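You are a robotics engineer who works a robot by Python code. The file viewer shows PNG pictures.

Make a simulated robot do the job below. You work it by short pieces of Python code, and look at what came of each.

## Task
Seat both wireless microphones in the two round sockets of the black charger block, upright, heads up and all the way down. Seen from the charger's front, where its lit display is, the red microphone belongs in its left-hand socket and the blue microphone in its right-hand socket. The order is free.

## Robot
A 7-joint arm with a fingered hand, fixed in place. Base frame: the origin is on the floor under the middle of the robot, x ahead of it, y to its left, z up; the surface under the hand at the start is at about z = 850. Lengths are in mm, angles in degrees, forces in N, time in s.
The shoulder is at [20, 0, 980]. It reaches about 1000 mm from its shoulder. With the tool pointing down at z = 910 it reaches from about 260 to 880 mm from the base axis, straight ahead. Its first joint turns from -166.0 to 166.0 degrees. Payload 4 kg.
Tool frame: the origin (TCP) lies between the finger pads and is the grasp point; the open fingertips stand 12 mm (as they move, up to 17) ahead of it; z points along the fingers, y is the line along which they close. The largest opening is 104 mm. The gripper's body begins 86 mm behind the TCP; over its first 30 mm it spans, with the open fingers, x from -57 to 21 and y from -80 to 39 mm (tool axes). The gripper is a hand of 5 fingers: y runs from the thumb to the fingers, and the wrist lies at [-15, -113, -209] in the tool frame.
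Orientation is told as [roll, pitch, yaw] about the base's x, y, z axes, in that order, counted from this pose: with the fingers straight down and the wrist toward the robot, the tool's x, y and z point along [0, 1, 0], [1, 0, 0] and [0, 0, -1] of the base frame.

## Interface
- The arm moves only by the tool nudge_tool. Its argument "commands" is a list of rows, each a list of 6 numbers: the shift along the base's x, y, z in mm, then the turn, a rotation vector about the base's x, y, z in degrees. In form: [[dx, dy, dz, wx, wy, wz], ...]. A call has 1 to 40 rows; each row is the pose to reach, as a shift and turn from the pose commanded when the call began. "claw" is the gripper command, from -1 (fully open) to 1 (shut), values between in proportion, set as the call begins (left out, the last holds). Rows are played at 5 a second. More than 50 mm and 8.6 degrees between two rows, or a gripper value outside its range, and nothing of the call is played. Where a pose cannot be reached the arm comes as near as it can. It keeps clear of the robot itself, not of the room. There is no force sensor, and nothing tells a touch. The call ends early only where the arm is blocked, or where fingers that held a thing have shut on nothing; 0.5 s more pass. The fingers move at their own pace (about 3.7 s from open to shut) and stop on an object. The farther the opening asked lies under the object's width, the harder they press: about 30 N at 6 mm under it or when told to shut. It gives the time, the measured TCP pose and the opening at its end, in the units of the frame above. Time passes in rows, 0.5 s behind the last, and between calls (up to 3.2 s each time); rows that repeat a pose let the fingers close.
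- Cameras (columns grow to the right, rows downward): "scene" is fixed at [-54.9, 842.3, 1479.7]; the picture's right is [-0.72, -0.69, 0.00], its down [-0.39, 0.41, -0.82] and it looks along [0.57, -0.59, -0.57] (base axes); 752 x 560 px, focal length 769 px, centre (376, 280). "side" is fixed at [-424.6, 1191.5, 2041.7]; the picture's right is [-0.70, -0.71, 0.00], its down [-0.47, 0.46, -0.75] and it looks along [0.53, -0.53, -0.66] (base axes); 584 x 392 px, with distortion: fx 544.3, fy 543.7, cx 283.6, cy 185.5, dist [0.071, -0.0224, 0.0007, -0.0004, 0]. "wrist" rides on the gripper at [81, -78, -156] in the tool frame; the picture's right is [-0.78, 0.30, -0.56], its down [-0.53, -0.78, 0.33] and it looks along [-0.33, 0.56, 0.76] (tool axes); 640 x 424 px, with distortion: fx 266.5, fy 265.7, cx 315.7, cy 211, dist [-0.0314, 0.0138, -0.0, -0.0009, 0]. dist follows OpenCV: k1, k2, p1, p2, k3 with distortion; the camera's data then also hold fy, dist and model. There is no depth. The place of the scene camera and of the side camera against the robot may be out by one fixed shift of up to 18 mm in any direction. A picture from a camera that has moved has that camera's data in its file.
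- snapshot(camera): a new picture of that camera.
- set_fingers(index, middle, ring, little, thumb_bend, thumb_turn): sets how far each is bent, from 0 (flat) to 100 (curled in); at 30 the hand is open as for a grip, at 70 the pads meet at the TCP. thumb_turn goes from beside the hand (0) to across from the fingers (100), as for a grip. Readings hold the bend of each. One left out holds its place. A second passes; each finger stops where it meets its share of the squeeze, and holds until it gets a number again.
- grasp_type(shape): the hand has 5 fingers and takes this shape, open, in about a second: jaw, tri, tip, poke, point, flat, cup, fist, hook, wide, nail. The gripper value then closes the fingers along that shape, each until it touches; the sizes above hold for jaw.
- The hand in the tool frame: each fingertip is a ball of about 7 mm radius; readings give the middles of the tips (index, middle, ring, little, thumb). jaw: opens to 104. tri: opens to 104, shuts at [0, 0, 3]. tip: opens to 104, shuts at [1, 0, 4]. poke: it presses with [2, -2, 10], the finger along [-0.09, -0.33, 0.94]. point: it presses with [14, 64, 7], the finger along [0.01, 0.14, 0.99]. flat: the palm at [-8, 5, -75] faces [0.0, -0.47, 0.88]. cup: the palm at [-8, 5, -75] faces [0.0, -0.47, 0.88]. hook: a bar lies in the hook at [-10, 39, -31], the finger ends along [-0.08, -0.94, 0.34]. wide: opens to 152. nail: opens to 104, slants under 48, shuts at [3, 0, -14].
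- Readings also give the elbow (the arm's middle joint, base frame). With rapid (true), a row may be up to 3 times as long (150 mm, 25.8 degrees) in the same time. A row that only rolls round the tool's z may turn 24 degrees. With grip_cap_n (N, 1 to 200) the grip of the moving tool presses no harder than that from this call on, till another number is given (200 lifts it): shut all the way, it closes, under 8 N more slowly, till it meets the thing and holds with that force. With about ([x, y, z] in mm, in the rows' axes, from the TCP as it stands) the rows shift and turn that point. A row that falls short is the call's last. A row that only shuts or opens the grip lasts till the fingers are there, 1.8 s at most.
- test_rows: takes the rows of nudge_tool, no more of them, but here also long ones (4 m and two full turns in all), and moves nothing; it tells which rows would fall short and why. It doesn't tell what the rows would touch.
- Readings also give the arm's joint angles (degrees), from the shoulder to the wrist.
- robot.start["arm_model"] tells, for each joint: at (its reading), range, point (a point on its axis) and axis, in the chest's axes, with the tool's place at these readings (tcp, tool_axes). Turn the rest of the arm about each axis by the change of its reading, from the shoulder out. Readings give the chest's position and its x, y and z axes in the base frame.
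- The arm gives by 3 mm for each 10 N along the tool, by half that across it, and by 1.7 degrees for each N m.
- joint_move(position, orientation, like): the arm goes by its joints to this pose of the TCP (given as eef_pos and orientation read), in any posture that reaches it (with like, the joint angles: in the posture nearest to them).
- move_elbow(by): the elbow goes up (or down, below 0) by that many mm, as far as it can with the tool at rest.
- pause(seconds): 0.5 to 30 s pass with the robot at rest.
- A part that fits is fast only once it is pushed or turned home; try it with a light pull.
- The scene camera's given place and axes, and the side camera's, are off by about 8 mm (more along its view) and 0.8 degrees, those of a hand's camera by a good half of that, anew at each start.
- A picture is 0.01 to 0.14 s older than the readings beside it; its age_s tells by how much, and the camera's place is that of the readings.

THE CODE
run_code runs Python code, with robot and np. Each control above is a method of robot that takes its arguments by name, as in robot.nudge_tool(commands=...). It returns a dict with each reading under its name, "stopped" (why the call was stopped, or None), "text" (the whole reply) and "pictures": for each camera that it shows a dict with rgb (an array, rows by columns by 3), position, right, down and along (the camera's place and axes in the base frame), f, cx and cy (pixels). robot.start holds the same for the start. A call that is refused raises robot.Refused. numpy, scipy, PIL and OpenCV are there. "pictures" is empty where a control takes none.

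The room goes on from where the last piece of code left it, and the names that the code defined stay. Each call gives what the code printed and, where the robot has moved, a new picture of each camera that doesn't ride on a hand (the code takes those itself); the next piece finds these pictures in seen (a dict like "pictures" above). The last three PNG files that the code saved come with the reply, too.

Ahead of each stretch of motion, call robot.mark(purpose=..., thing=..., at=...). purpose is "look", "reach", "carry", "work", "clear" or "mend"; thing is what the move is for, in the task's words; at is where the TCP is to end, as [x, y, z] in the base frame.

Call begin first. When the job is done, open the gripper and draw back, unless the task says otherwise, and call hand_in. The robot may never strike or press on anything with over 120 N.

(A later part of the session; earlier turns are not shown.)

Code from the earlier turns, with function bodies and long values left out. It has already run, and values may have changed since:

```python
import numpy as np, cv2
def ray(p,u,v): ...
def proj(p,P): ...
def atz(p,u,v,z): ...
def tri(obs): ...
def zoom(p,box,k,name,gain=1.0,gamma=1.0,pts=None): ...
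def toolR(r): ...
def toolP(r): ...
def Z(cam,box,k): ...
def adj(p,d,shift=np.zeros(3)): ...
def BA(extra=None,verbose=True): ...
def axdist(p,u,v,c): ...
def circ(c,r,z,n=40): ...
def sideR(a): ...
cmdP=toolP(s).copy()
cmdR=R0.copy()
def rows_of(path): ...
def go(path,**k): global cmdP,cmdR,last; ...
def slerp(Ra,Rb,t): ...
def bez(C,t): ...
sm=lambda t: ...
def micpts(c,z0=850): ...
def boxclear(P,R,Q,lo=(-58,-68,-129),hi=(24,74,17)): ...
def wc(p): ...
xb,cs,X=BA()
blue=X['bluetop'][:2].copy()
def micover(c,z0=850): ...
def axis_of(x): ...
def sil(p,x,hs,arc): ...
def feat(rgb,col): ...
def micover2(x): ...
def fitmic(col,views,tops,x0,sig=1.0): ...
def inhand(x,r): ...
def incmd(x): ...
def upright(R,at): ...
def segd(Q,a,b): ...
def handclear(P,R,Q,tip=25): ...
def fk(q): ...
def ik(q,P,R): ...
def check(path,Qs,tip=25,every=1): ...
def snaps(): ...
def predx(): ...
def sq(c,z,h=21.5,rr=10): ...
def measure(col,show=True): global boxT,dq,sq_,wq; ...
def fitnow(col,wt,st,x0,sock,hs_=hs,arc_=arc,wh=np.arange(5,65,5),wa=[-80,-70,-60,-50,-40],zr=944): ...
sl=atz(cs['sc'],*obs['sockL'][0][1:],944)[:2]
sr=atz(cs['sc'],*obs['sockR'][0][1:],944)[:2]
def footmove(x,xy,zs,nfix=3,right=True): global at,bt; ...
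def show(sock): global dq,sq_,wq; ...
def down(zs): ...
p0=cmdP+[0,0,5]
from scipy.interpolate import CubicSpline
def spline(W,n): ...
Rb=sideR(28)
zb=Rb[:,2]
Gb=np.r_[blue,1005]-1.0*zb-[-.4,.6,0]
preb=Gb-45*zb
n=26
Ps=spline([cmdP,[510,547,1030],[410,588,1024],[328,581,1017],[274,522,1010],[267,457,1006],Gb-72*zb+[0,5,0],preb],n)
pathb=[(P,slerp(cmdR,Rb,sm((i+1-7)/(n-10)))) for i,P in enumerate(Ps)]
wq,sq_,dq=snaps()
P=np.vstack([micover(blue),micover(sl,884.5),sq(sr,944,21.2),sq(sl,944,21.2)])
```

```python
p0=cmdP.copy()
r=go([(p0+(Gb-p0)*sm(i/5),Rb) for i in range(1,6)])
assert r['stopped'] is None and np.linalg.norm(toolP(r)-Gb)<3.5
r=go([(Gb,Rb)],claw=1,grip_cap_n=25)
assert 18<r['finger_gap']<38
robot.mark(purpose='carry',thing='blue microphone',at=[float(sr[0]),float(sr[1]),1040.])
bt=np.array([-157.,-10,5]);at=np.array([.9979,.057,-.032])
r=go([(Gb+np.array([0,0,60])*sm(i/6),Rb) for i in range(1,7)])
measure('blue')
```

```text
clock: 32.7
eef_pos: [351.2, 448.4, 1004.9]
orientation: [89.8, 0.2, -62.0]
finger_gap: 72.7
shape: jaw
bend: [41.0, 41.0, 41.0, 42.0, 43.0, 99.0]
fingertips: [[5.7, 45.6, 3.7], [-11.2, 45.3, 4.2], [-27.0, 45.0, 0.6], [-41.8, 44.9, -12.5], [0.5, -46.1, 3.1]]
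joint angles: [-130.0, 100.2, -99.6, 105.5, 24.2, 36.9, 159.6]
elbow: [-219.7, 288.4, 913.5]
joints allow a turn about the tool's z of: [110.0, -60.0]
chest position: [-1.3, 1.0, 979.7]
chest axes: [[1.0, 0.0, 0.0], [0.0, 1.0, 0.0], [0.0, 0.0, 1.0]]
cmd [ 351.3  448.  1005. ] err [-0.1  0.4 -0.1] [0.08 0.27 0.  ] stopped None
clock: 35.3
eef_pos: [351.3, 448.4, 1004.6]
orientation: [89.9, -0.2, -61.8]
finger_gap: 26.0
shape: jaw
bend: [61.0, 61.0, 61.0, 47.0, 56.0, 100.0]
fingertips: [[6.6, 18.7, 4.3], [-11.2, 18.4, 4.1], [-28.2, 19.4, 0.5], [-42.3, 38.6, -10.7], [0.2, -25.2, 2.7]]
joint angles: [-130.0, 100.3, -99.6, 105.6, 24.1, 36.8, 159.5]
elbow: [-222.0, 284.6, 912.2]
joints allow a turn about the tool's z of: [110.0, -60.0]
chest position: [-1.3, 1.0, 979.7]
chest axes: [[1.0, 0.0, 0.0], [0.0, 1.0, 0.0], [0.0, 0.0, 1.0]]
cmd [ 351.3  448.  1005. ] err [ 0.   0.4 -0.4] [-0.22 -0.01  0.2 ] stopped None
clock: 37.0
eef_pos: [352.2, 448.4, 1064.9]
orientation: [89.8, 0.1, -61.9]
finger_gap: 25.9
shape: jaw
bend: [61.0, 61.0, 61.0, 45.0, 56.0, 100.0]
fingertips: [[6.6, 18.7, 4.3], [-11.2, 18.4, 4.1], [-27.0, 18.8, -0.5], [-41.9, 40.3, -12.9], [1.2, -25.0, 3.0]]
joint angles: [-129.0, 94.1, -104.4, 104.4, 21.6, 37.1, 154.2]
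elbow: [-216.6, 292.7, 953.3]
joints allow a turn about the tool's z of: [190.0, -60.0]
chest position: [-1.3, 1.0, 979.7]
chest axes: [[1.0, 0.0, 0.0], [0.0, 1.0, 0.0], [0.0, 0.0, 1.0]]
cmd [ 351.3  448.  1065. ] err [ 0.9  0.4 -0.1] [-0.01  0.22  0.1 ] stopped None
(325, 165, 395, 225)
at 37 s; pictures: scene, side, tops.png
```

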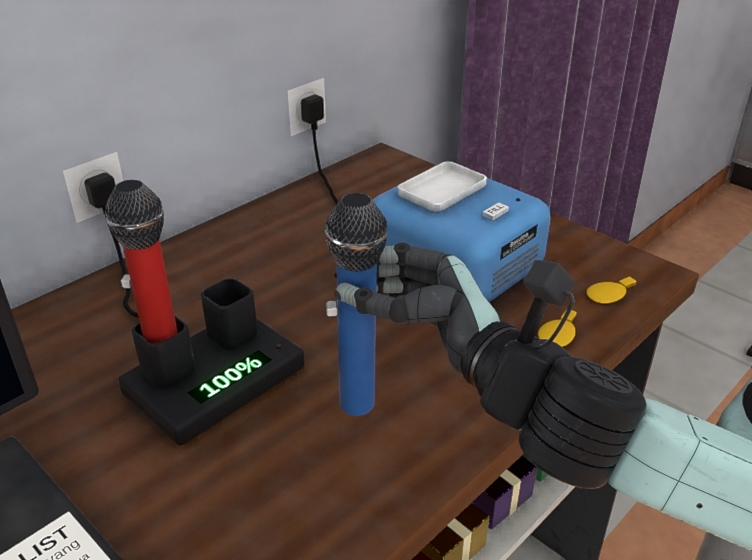

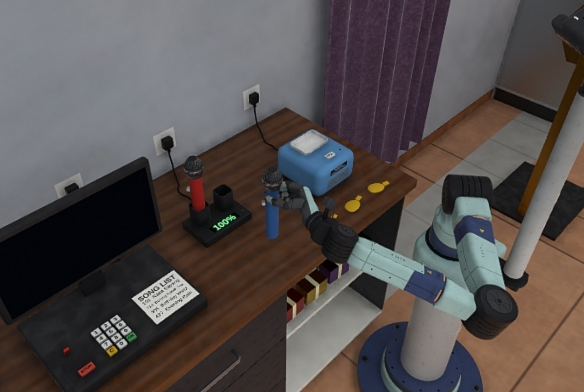

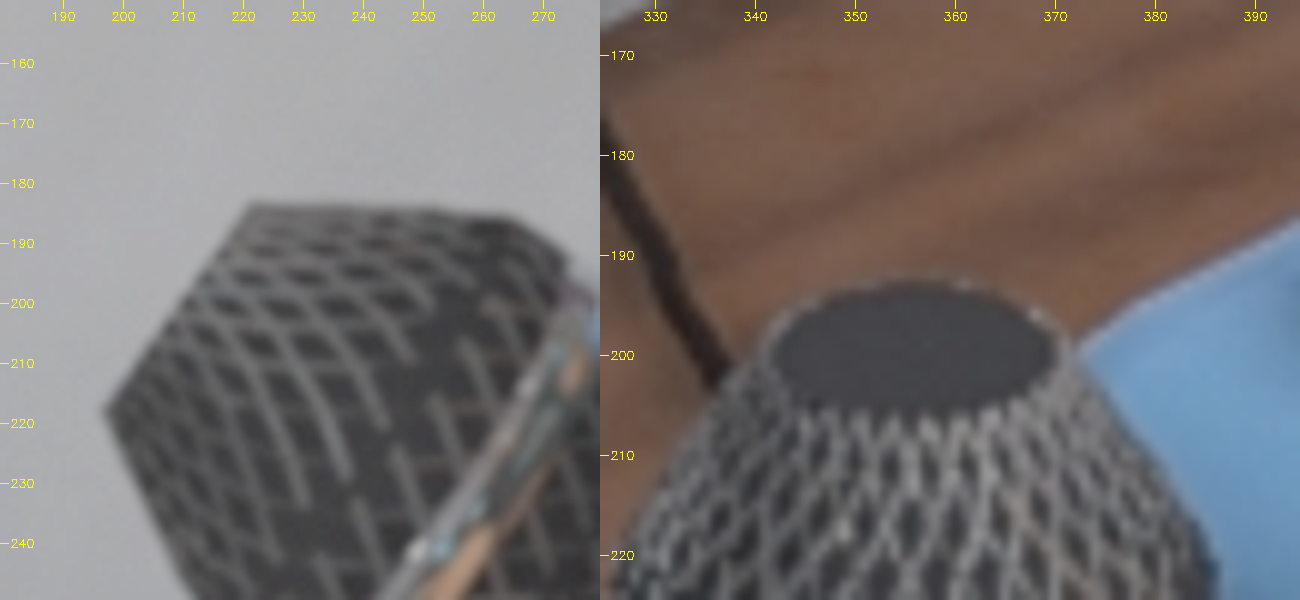

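```python
xm=fitnow('blue',(178,308),(913,350),[*blue,1144,.005,-.015],sr,wa=[])
bt,at=incmd(xm)
Rp=upright(sideR(36),at);hov=np.r_[sr,944+9]-Rp@bt
n=17
path=[(bez([cmdP,cmdP+[15,0,65],hov+[-40,-8,28],hov],sm(i/n)),slerp(cmdR,Rp,sm(i/(n-4)))) for i in range(1,n+1)]
print(check(path+[(hov-[0,0,d],Rp) for d in(25,50,70)],[micpts(sl,884)],every=2))
print(handclear(hov-[0,0,70],Rp,micpts(sl,884),46))
print([(P+R@bt).round().tolist() for P,R in path])
print(robot.test_rows(commands=rows_of(path+[(hov-[0,0,80],Rp)]))['text'])
```

```text
top [ 350.8  449.  1144.8] bottom [350.2 453.7 909.8] tilt [ 0.15 -1.15] dP [-0.2  0.5  0.2] med res 0.14 top res [-0.2  0.4  0.1 -0.2]
inhand (array([-155.33371292,   -4.81319613,    1.21179539]), array([ 0.99979706,  0.01708766, -0.0106705 ])) 
incmd (array([-155.19658164,   -5.56174606,    1.73102867]), array([ 0.99979687,  0.01884517, -0.00714761]))
[ 352.  448. 1067.] [-129.   94. -105.  105.   22.   37.  154.] elbow [-219.  294.  953.] [(189, 380)]
[ 358.  448. 1080.] [-128.   92. -105.  105.   21.   35.  153.] elbow [-216.  298.  965.] [(183, 374)]
[ 377.  448. 1098.] [-126.   89. -105.  104.   21.   31.  150.] elbow [-204.  307.  986.] [(167, 356)]
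[ 412.  447. 1114.] [-122.   85. -105.  103.   21.   25.  147.] elbow [-179.  322. 1013.] [(138, 324)]
[ 459.  447. 1123.] [-115.   81. -103.  100.   21.   19.  145.] elbow [-141.  339. 1037.] [(101, 281)]
[ 505.  448. 1123.] [-109.   79. -100.   97.   22.   14.  144.] elbow [-101.  353. 1053.] [(67, 240)]
[ 539.  450. 1118.] [-104.   78.  -98.   94.   22.   12.  144.] elbow [ -70.  361. 1056.] [(47, 209)]
[ 557.  452. 1111.] [-101.   79.  -97.   92.   23.   11.  145.] elbow [ -53.  366. 1052.] [(38, 192)]
[ 562.  453. 1108.] [-100.   79.  -97.   91.   23.   11.  145.] elbow [ -48.  367. 1050.] [(36, 187)]
[ 562.  453. 1058.] [-101.   86.  -95.   93.   25.   10.  149.] elbow [ -49.  373. 1008.] [(38, 191)]
[ 562.  453. 1038.] [-101.   88.  -95.   93.   26.    9.  150.] elbow [-50. 373. 991.] [(41, 196)]
32
28.344394046662963
[[351.0, 454.0, 912.0], [352.0, 454.0, 917.0], [357.0, 453.0, 925.0], [364.0, 453.0, 934.0], [376.0, 452.0, 943.0], [391.0, 452.0, 952.0], [411.0, 451.0, 959.0], [434.0, 451.0, 964.0], [458.0, 451.0, 968.0], [482.0, 451.0, 969.0], [504.0, 451.0, 968.0], [523.0, 452.0, 966.0], [538.0, 452.0, 963.0], [549.0, 453.0, 959.0], [556.0, 454.0, 956.0], [560.0, 455.0, 954.0], [561.0, 455.0, 953.0]]
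every row is in reach
fingertips at the last pose, as now bent (base frame): [[576.0, 441.0, 1036.0], [576.0, 440.0, 1017.0], [573.0, 438.0, 1002.0], [577.0, 412.0, 988.0], [550.0, 475.0, 1029.0]]
at 37 s; pictures: scene, side, a.png, b.png
```

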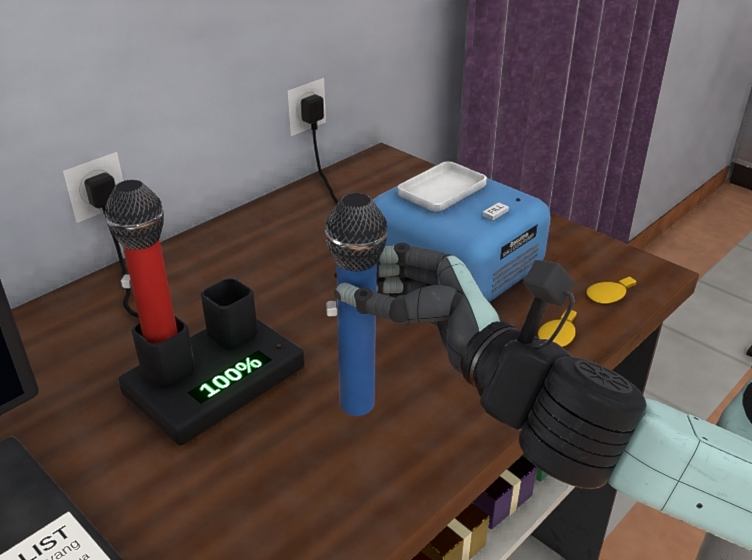

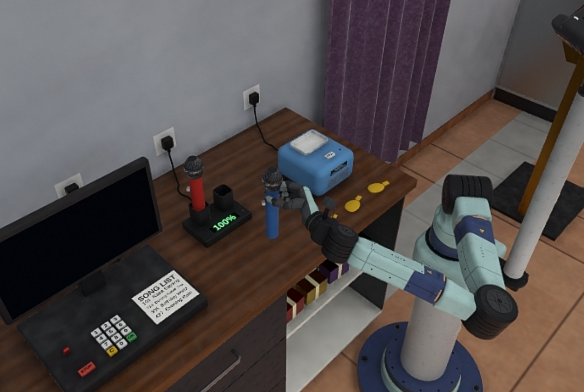

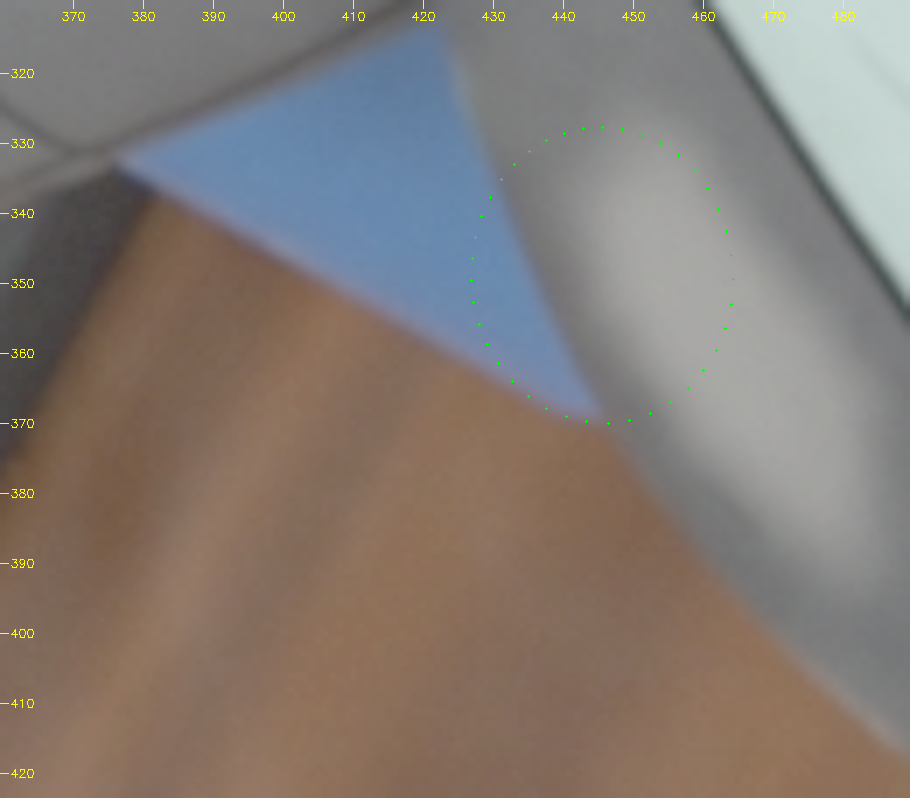

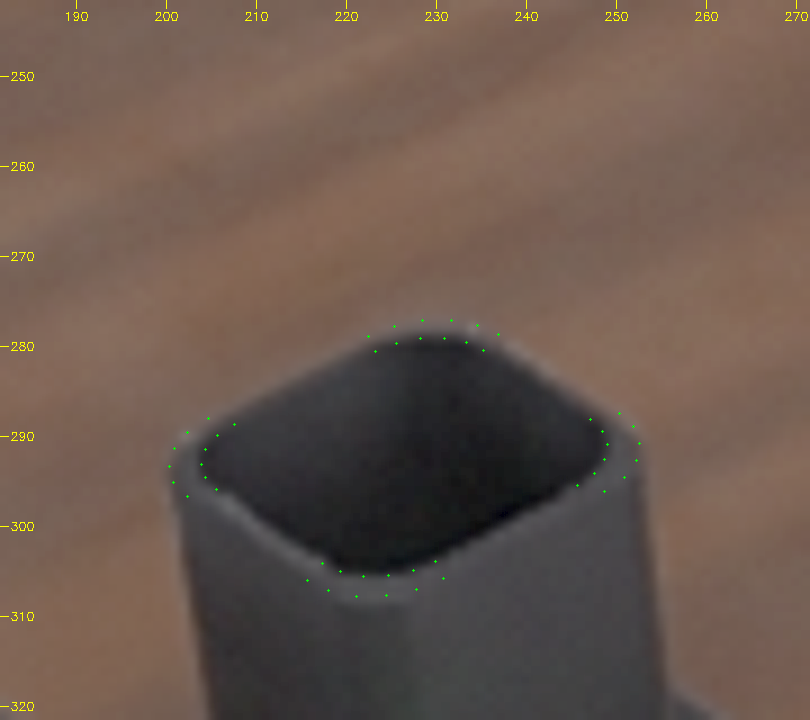

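```python
Rp=upright(sideR(32),at);hov=np.r_[sr-[1,1],944+10]-Rp@bt
n=17
path=[(bez([cmdP,cmdP+[15,0,65],hov+[-40,-8,28],hov],sm(i/n)),slerp(cmdR,Rp,sm(i/(n-4)))) for i in range(1,n+1)]
assert check(path+[(hov-[0,0,d],Rp) for d in(25,50,70)],[micpts(sl,884)],every=20)>22
print(handclear(hov-[0,0,70],Rp,micpts(sl,884),46))
r=go(path);measure('blue')
```

```text
[ 352.  448. 1067.] [-129.   94. -105.  105.   22.   37.  154.] elbow [-219.  294.  953.] [(189, 380)]
[ 561.  452. 1039.] [-100.   91.  -97.   91.   26.   16.  153.] elbow [-48. 374. 975.] [(42, 191)]
27.400161246126267
clock: 40.9
eef_pos: [561.6, 452.9, 1108.7]
orientation: [89.6, -1.3, -57.9]
finger_gap: 25.8
shape: jaw
bend: [62.0, 61.0, 61.0, 45.0, 58.0, 100.0]
fingertips: [[3.9, 18.1, 3.6], [-11.3, 19.3, 3.8], [-26.9, 19.3, -0.2], [-41.9, 40.3, -12.9], [-0.5, -24.9, 3.0]]
joint angles: [-100.0, 82.8, -99.8, 88.7, 24.6, 17.6, 145.7]
elbow: [-45.1, 369.2, 1028.2]
joints allow a turn about the tool's z of: [240.0, -60.0]
chest position: [-1.3, 1.0, 979.7]
chest axes: [[1.0, 0.0, 0.0], [0.0, 1.0, 0.0], [0.0, 0.0, 1.0]]
cmd [ 560.7  451.6 1109.3] err [ 0.9  1.3 -0.6] [-0.18 -0.12  0.1 ] stopped None
(164, 53, 234, 113)
at 41 s; pictures: scene, side, tops.png
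```

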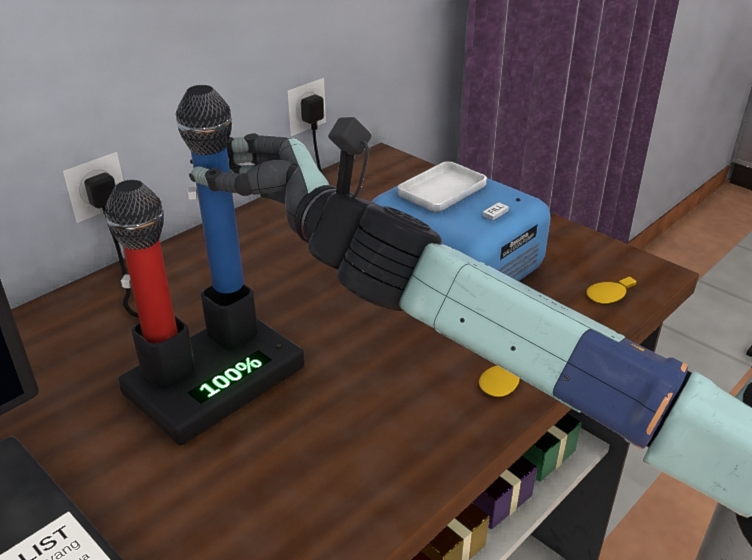

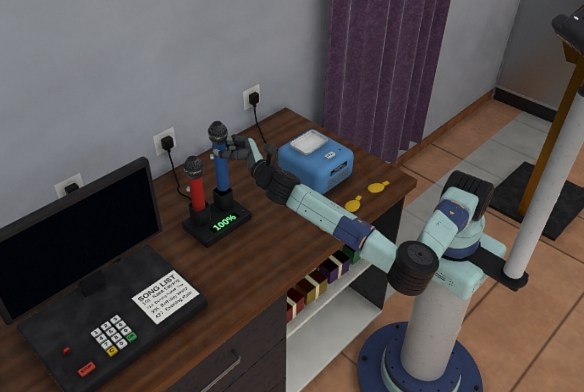

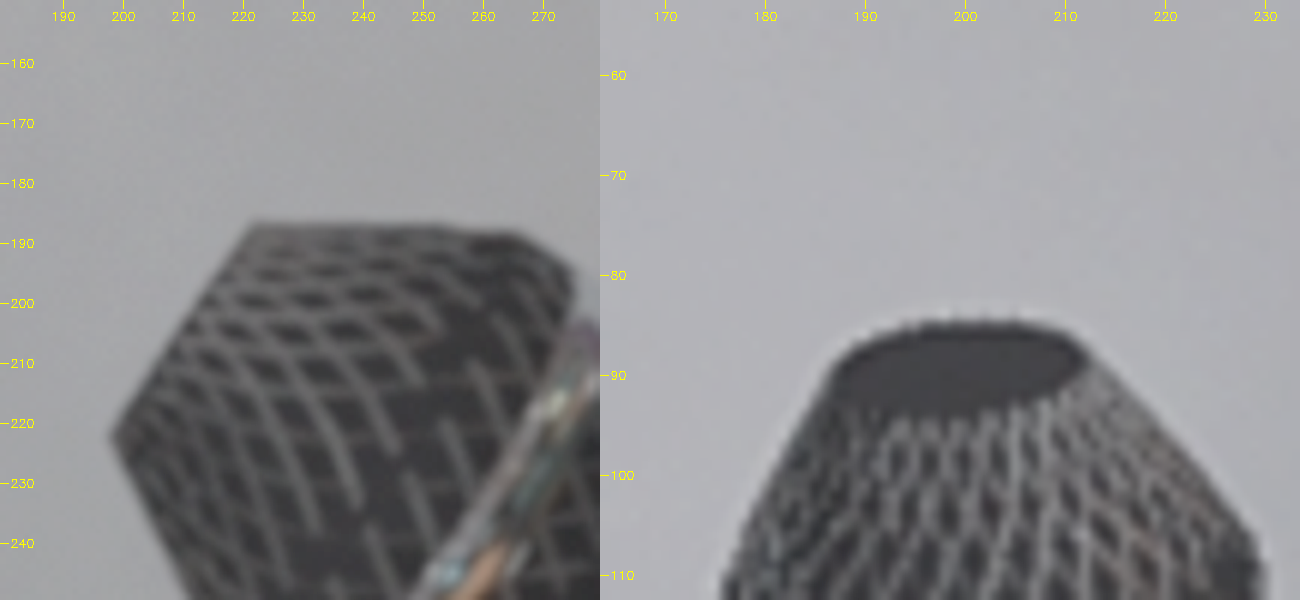

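```python
xm=fitnow('blue',(183,329),(960,370),predx(),sr,wa=[]);print(sr)
```

```text
top [ 558.6  454.7 1187.9] bottom [562.9 450.4 952.9] tilt [-1.03  1.06] dP [-0.1  0.3 -0.1] med res 0.07 top res [-0.1  0.2  0.1 -0.1]
inhand (array([-155.67306616,   -0.39222955,    0.76764008]), array([ 0.99992036, -0.00251022, -0.01236836])) 
incmd (array([-156.35526368,   -0.67844838,    2.30361971]), array([ 0.99990077, -0.00634405, -0.01257813]))
[560.79122903 455.21003351]
at 41 s; pictures: a.png, b.png
```

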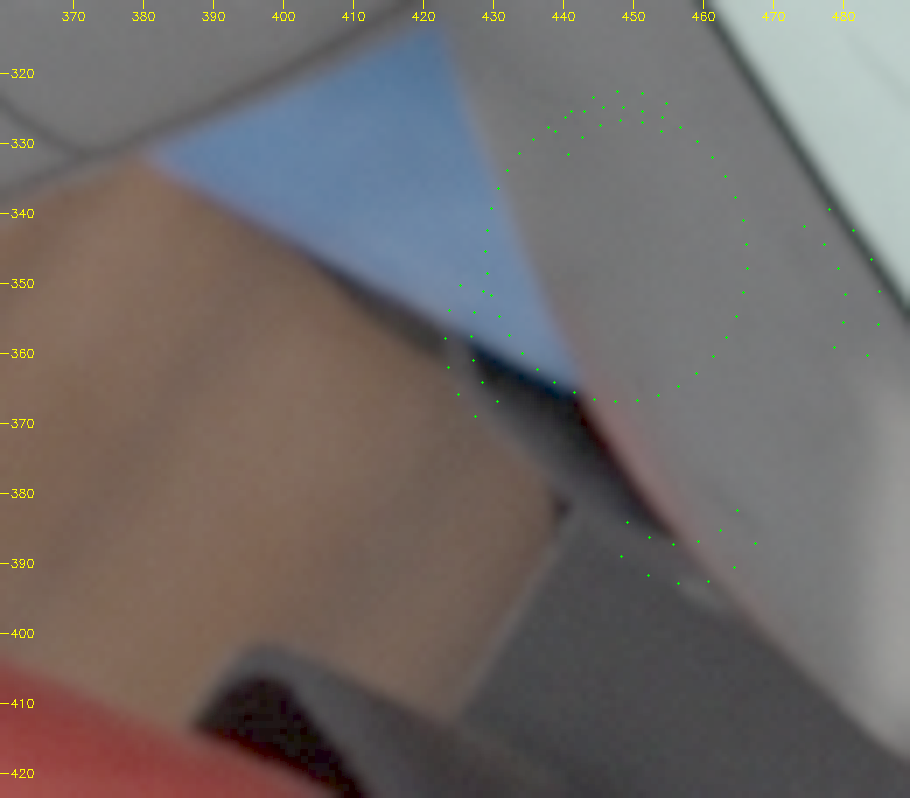

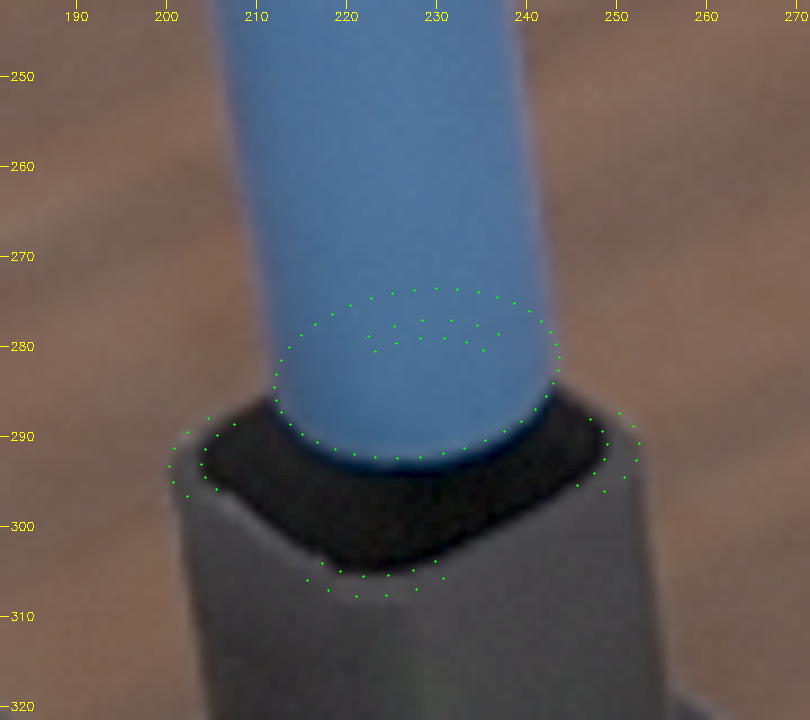

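```python
r=footmove(xm,sr+[0,-.3],[952,950.5,949,948]);measure('blue')
```

```text
clock: 42.1
eef_pos: [561.4, 454.2, 1104.5]
orientation: [89.3, 0.3, -57.9]
finger_gap: 25.0
shape: jaw
bend: [62.0, 61.0, 61.0, 45.0, 58.0, 100.0]
fingertips: [[5.8, 18.1, 3.8], [-11.3, 19.3, 3.8], [-26.9, 19.3, -0.2], [-41.9, 40.3, -12.9], [-1.5, -26.3, 2.9]]
joint angles: [-99.9, 82.2, -99.2, 88.2, 25.1, 18.4, 145.9]
elbow: [-45.3, 369.7, 1035.2]
joints allow a turn about the tool's z of: [230.0, -60.0]
chest position: [-1.3, 1.0, 979.7]
chest axes: [[1.0, 0.0, 0.0], [0.0, 1.0, 0.0], [0.0, 0.0, 1.0]]
cmd [ 561.4  453.3 1104.4] err [0.  0.9 0.1] [-0.04 -0.05  0.09] stopped None
(164, 59, 234, 119)
at 42 s; pictures: scene, side, tops.png
```

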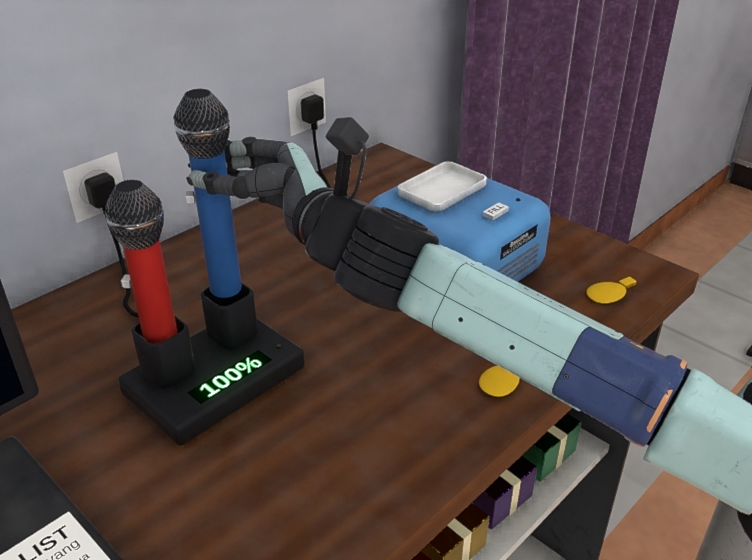

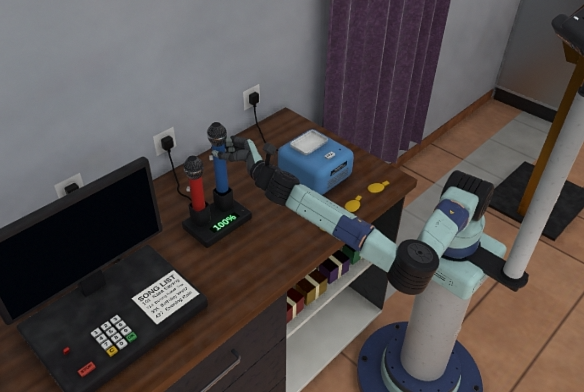

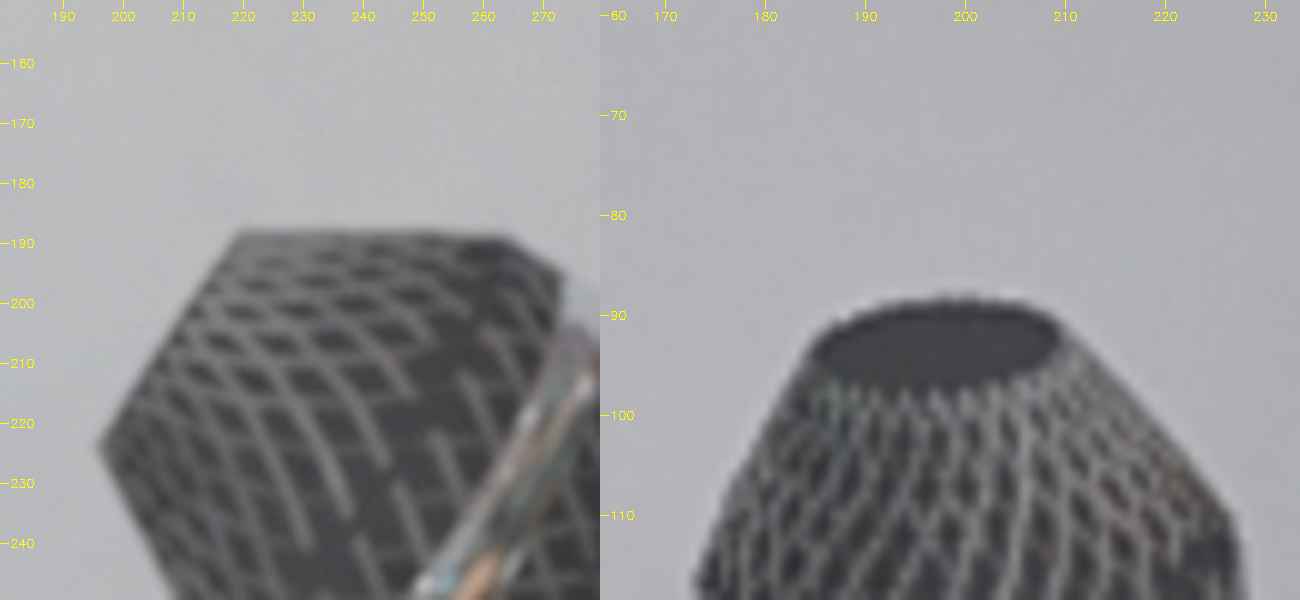

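```python
xm=fitnow('blue',(170,339),(937,346),predx(),sr,wa=[]);print(sr)
```

```text
top [ 560.1  457.  1184.3] bottom [562.2 454.6 949.4] tilt [-0.5   0.59] dP [-0.3  0.7 -0.4] med res 0.07 top res [-0.1  0.3  0.1 -0.1]
inhand (array([-154.76422628,    1.6250098 ,    2.61475368]), array([ 0.99972588, -0.01862008, -0.01419325])) 
incmd (array([-154.97784567,    0.33805532,    3.27689348]), array([ 0.99969919, -0.01972471, -0.01457629]))
[560.79122903 455.21003351]
at 42 s; pictures: a.png, b.png
```

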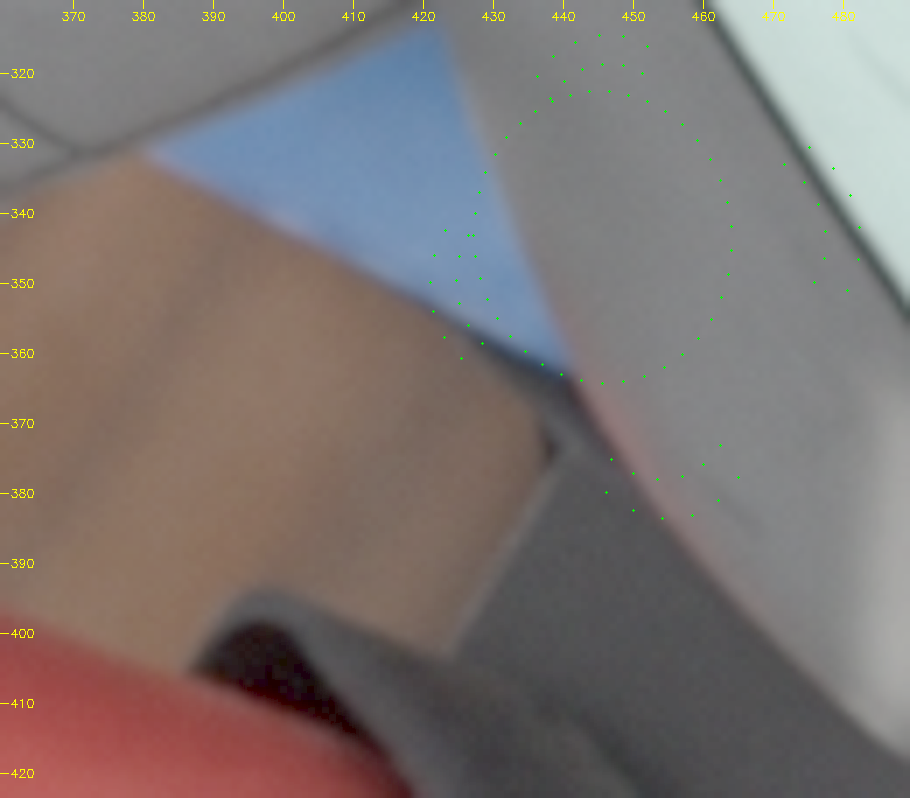

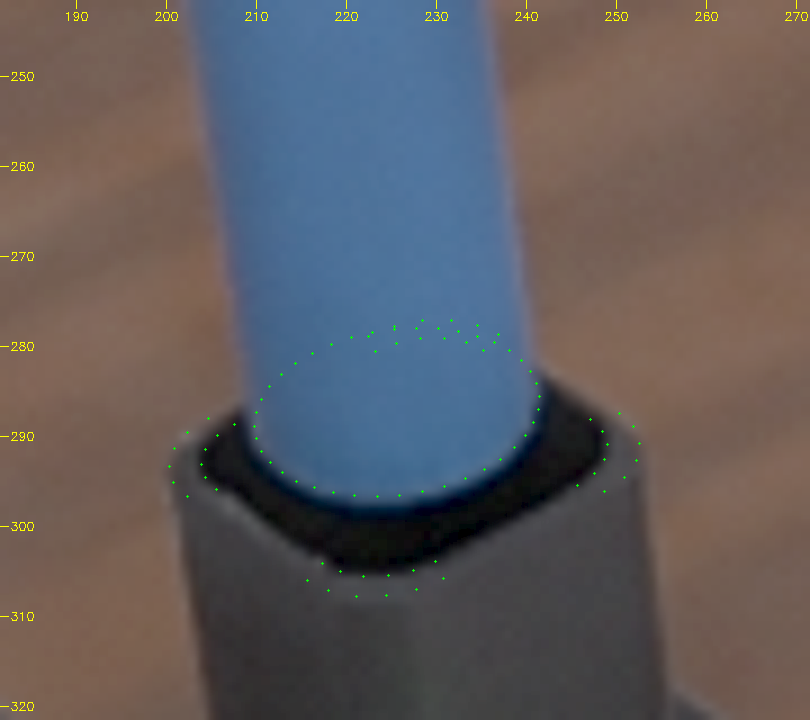

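```python
r=footmove(xm,np.array([560.2,455.3]),[948,946,943,940,937],right=True,nfix=2);show(sr)
```

```text
clock: 43.5
eef_pos: [560.5, 451.2, 1092.3]
orientation: [89.0, 1.2, -58.0]
finger_gap: 25.0
shape: jaw
bend: [62.0, 61.0, 61.0, 45.0, 56.0, 100.0]
fingertips: [[5.8, 18.1, 3.8], [-11.3, 19.3, 3.8], [-26.9, 19.3, -0.2], [-41.9, 40.3, -12.9], [-1.5, -26.3, 2.9]]
joint angles: [-100.2, 83.0, -98.5, 89.0, 25.9, 18.0, 146.6]
elbow: [-45.7, 373.4, 1027.2]
joints allow a turn about the tool's z of: [230.0, -50.0]
chest position: [-1.3, 1.0, 979.7]
chest axes: [[1.0, 0.0, -0.0001], [0.0, 1.0, 0.0], [0.0001, 0.0, 1.0]]
cmd [ 560.8  452.5 1092. ] err [-0.3 -1.3  0.3] [-0.03  0.18 -0.  ] stopped None
at 43 s; pictures: scene, side, a.png, b.png
```

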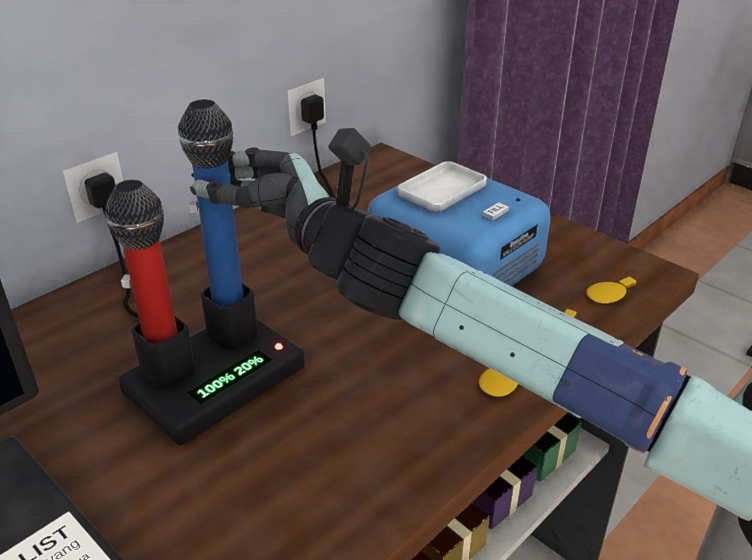

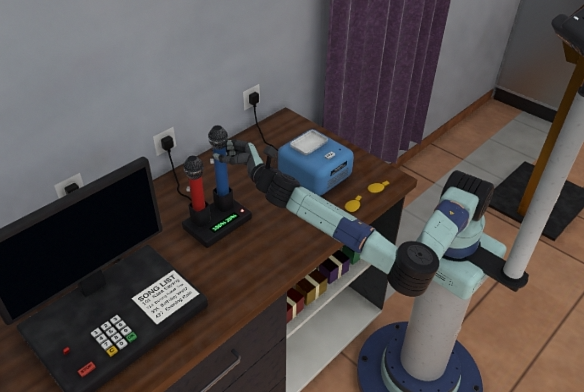

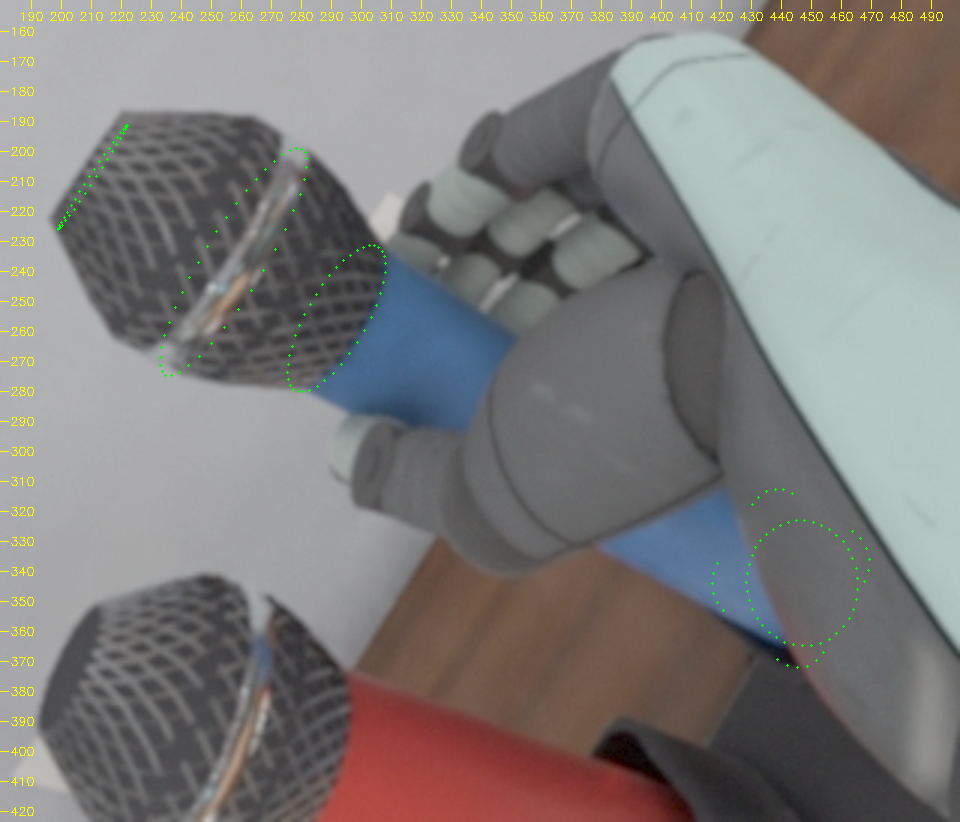

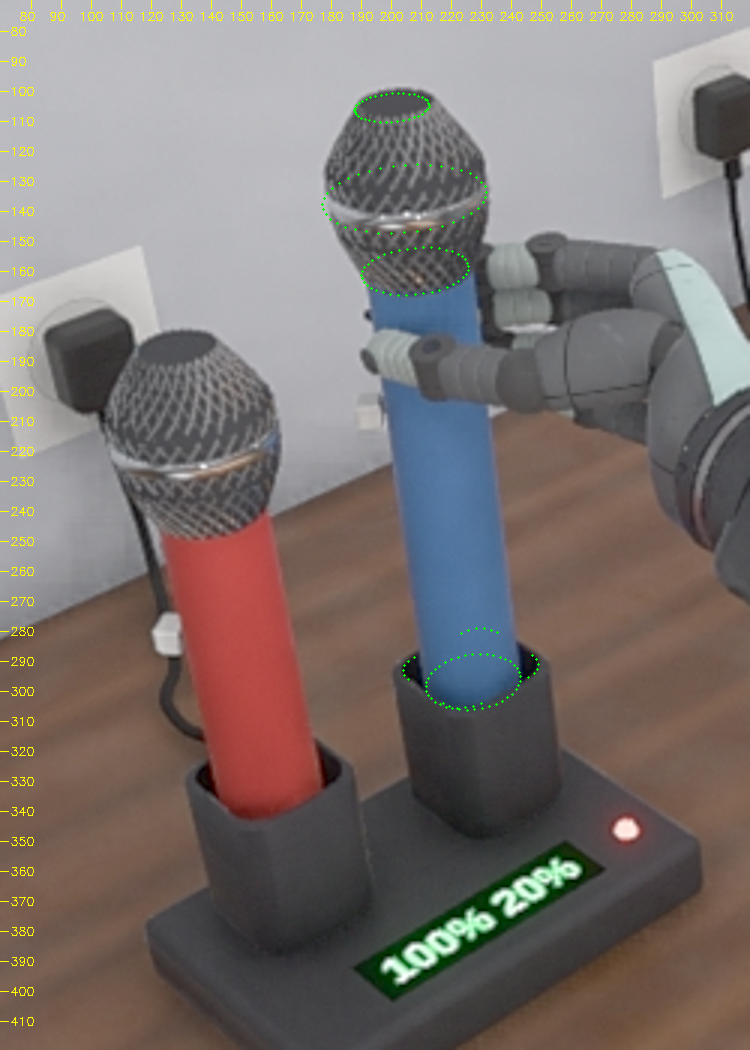

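```python
r=down([933,927,920,912,904,897,891,886,883,880.5,879]);show(sr)
```

```text
clock: 45.9
eef_pos: [561.4, 453.0, 1037.1]
orientation: [89.3, 0.9, -57.9]
finger_gap: 25.0
shape: jaw
bend: [62.0, 61.0, 61.0, 45.0, 56.0, 100.0]
fingertips: [[7.1, 17.7, 4.5], [-11.4, 17.9, 4.3], [-26.7, 18.9, 0.3], [-41.9, 40.3, -12.9], [1.4, -26.0, 2.9]]
joint angles: [-100.3, 89.4, -96.6, 90.4, 26.5, 16.6, 152.4]
elbow: [-46.3, 376.6, 985.7]
joints allow a turn about the tool's z of: [360.0, -40.0]
chest position: [-1.4, 0.9, 979.7]
chest axes: [[1.0, 0.0, 0.0001], [0.0, 1.0, 0.0001], [-0.0001, -0.0001, 1.0]]
cmd [ 560.8  452.5 1034. ] err [0.6 0.5 3.1] [-0.12 -0.24  0.09] stopped None
at 46 s; pictures: scene, side, a.png, b.png
```

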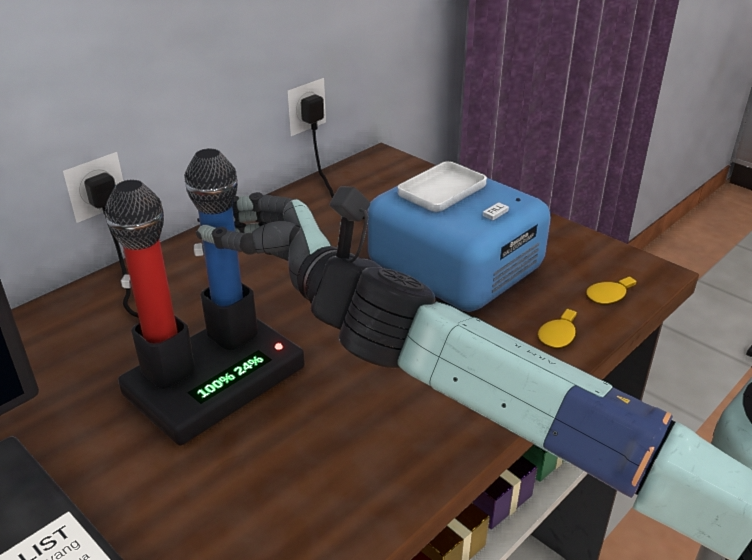

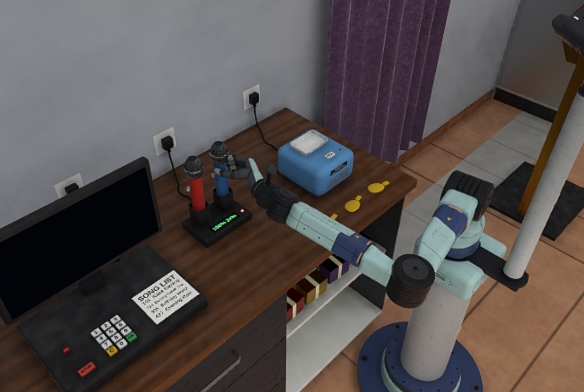

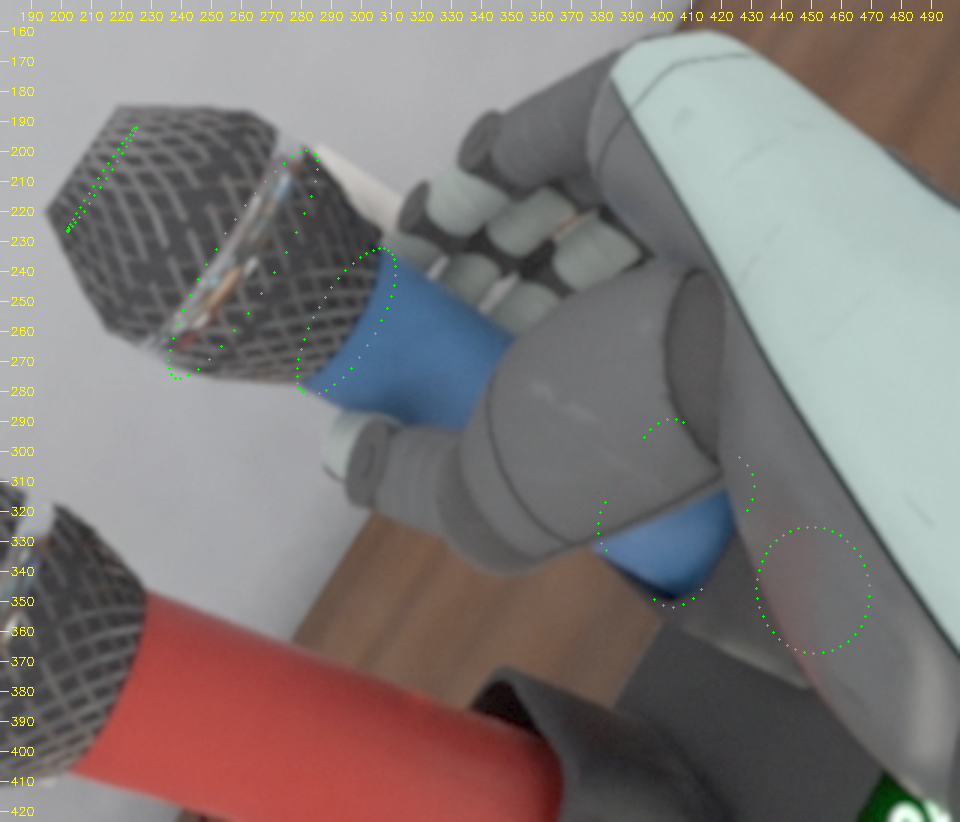

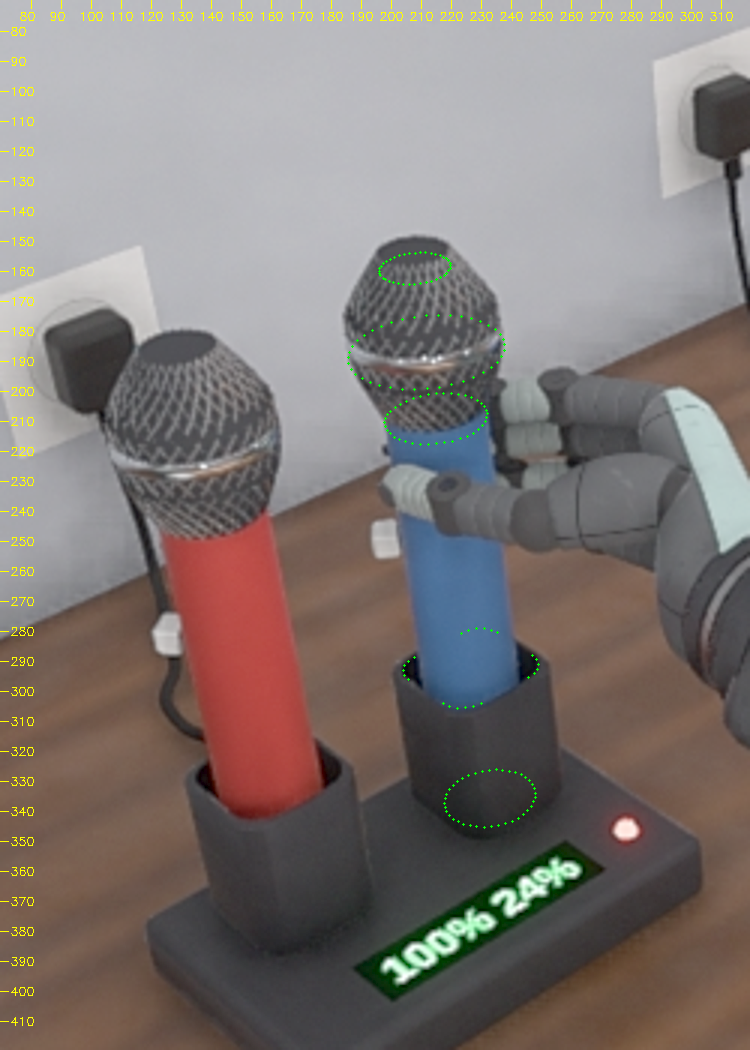

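```python
p0=cmdP+[0,0,3];zt=cmdR[:,2].copy();end=p0-140*zt+[0,0,30]
n=11
back=[(bez([p0,p0-80*zt,end],sm(i/n)),cmdR) for i in range(1,n+1)]
assert check(back,[micpts(sl,884),micpts(sr,884)],tip=46,every=3)>8
assert 'every row is in reach' in robot.test_rows(commands=rows_of(back))['text']
robot.mark(purpose='clear',thing='blue microphone',at=[float(v) for v in end])
r=go([(p0-[0,0,1],cmdR),(p0,cmdR),(p0,cmdR)],claw=-0.5)
assert r['finger_gap']>62
r=go(back,claw=-1)
wq,sq_,dq=snaps()
P=np.vstack([micover(sr,884.5),micover(sl,884.5),sq(sr,944,21.2),sq(sl,944,21.2)])
zoom(wq,(90,190,390,424),4,'a.png',gamma=.6,pts=proj(wc(wq),P)-.5)
zoom(sq_,(90,130,330,460),3,'b.png',gamma=.7,pts=proj(cs['sc'],P)-.5)
```

```text
[ 558.  450. 1037.] [-101.   89.  -96.   91.   27.   16.  152.] elbow [-53. 373. 985.] [(30, 194), (14, 171)]
[ 522.  428. 1040.] [-107.   88.  -96.   99.   26.   14.  151.] elbow [-91. 363. 993.] [(68, 234), (32, 208)]
[ 474.  398. 1053.] [-115.   86.  -97.  108.   25.   13.  149.] elbow [-140.  344. 1008.] [(117, 287), (76, 256)]
[ 444.  380. 1068.] [-120.   84.  -99.  113.   24.   13.  147.] elbow [-170.  327. 1020.] [(148, 320), (104, 287)]
[ 442.  378. 1069.] [-121.   84.  -99.  114.   24.   13.  147.] elbow [-172.  325. 1021.] [(150, 322), (106, 290)]
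clock: 47.1
eef_pos: [560.2, 453.7, 1038.3]
orientation: [89.2, 1.1, -57.9]
finger_gap: 77.4
shape: jaw
bend: [40.0, 41.0, 41.0, 32.0, 41.0, 99.0]
fingertips: [[6.9, 45.8, 3.7], [-11.0, 44.7, 4.2], [-28.0, 45.8, 0.6], [-43.2, 56.8, -17.3], [0.1, -47.8, 3.3]]
joint angles: [-100.5, 89.1, -96.5, 90.4, 26.5, 16.8, 152.3]
elbow: [-47.5, 372.3, 986.4]
joints allow a turn about the tool's z of: [360.0, -40.0]
chest position: [-1.3, 1.0, 979.7]
chest axes: [[1.0, 0.0, 0.0], [0.0, 1.0, 0.0], [0.0, 0.0, 1.0]]
cmd [ 560.8  452.5 1037. ] err [-0.6  1.2  1.3] [-0.01 -0.05  0.1 ] stopped None
clock: 49.8
eef_pos: [443.1, 378.2, 1069.1]
orientation: [89.2, 1.1, -57.9]
finger_gap: 98.1
shape: jaw
bend: [31.0, 30.0, 30.0, 31.0, 33.0, 97.0]
fingertips: [[6.0, 56.7, 2.8], [-10.6, 59.4, 2.9], [-28.3, 59.0, 0.1], [-42.6, 56.7, -19.6], [0.3, -59.2, 1.6]]
joint angles: [-120.4, 83.9, -99.2, 113.7, 25.1, 12.9, 145.5]
elbow: [-172.2, 325.4, 1020.4]
joints allow a turn about the tool's z of: [230.0, -50.0]
chest position: [-1.3, 1.0, 979.7]
chest axes: [[1.0, 0.0, 0.0], [0.0, 1.0, 0.0], [0.0, 0.0, 1.0]]
cmd [ 442.1  378.2 1069. ] err [ 1.  -0.   0.1] [-0.01 -0.05  0.1 ] stopped None
at 50 s; pictures: scene, side, a.png, b.png
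```

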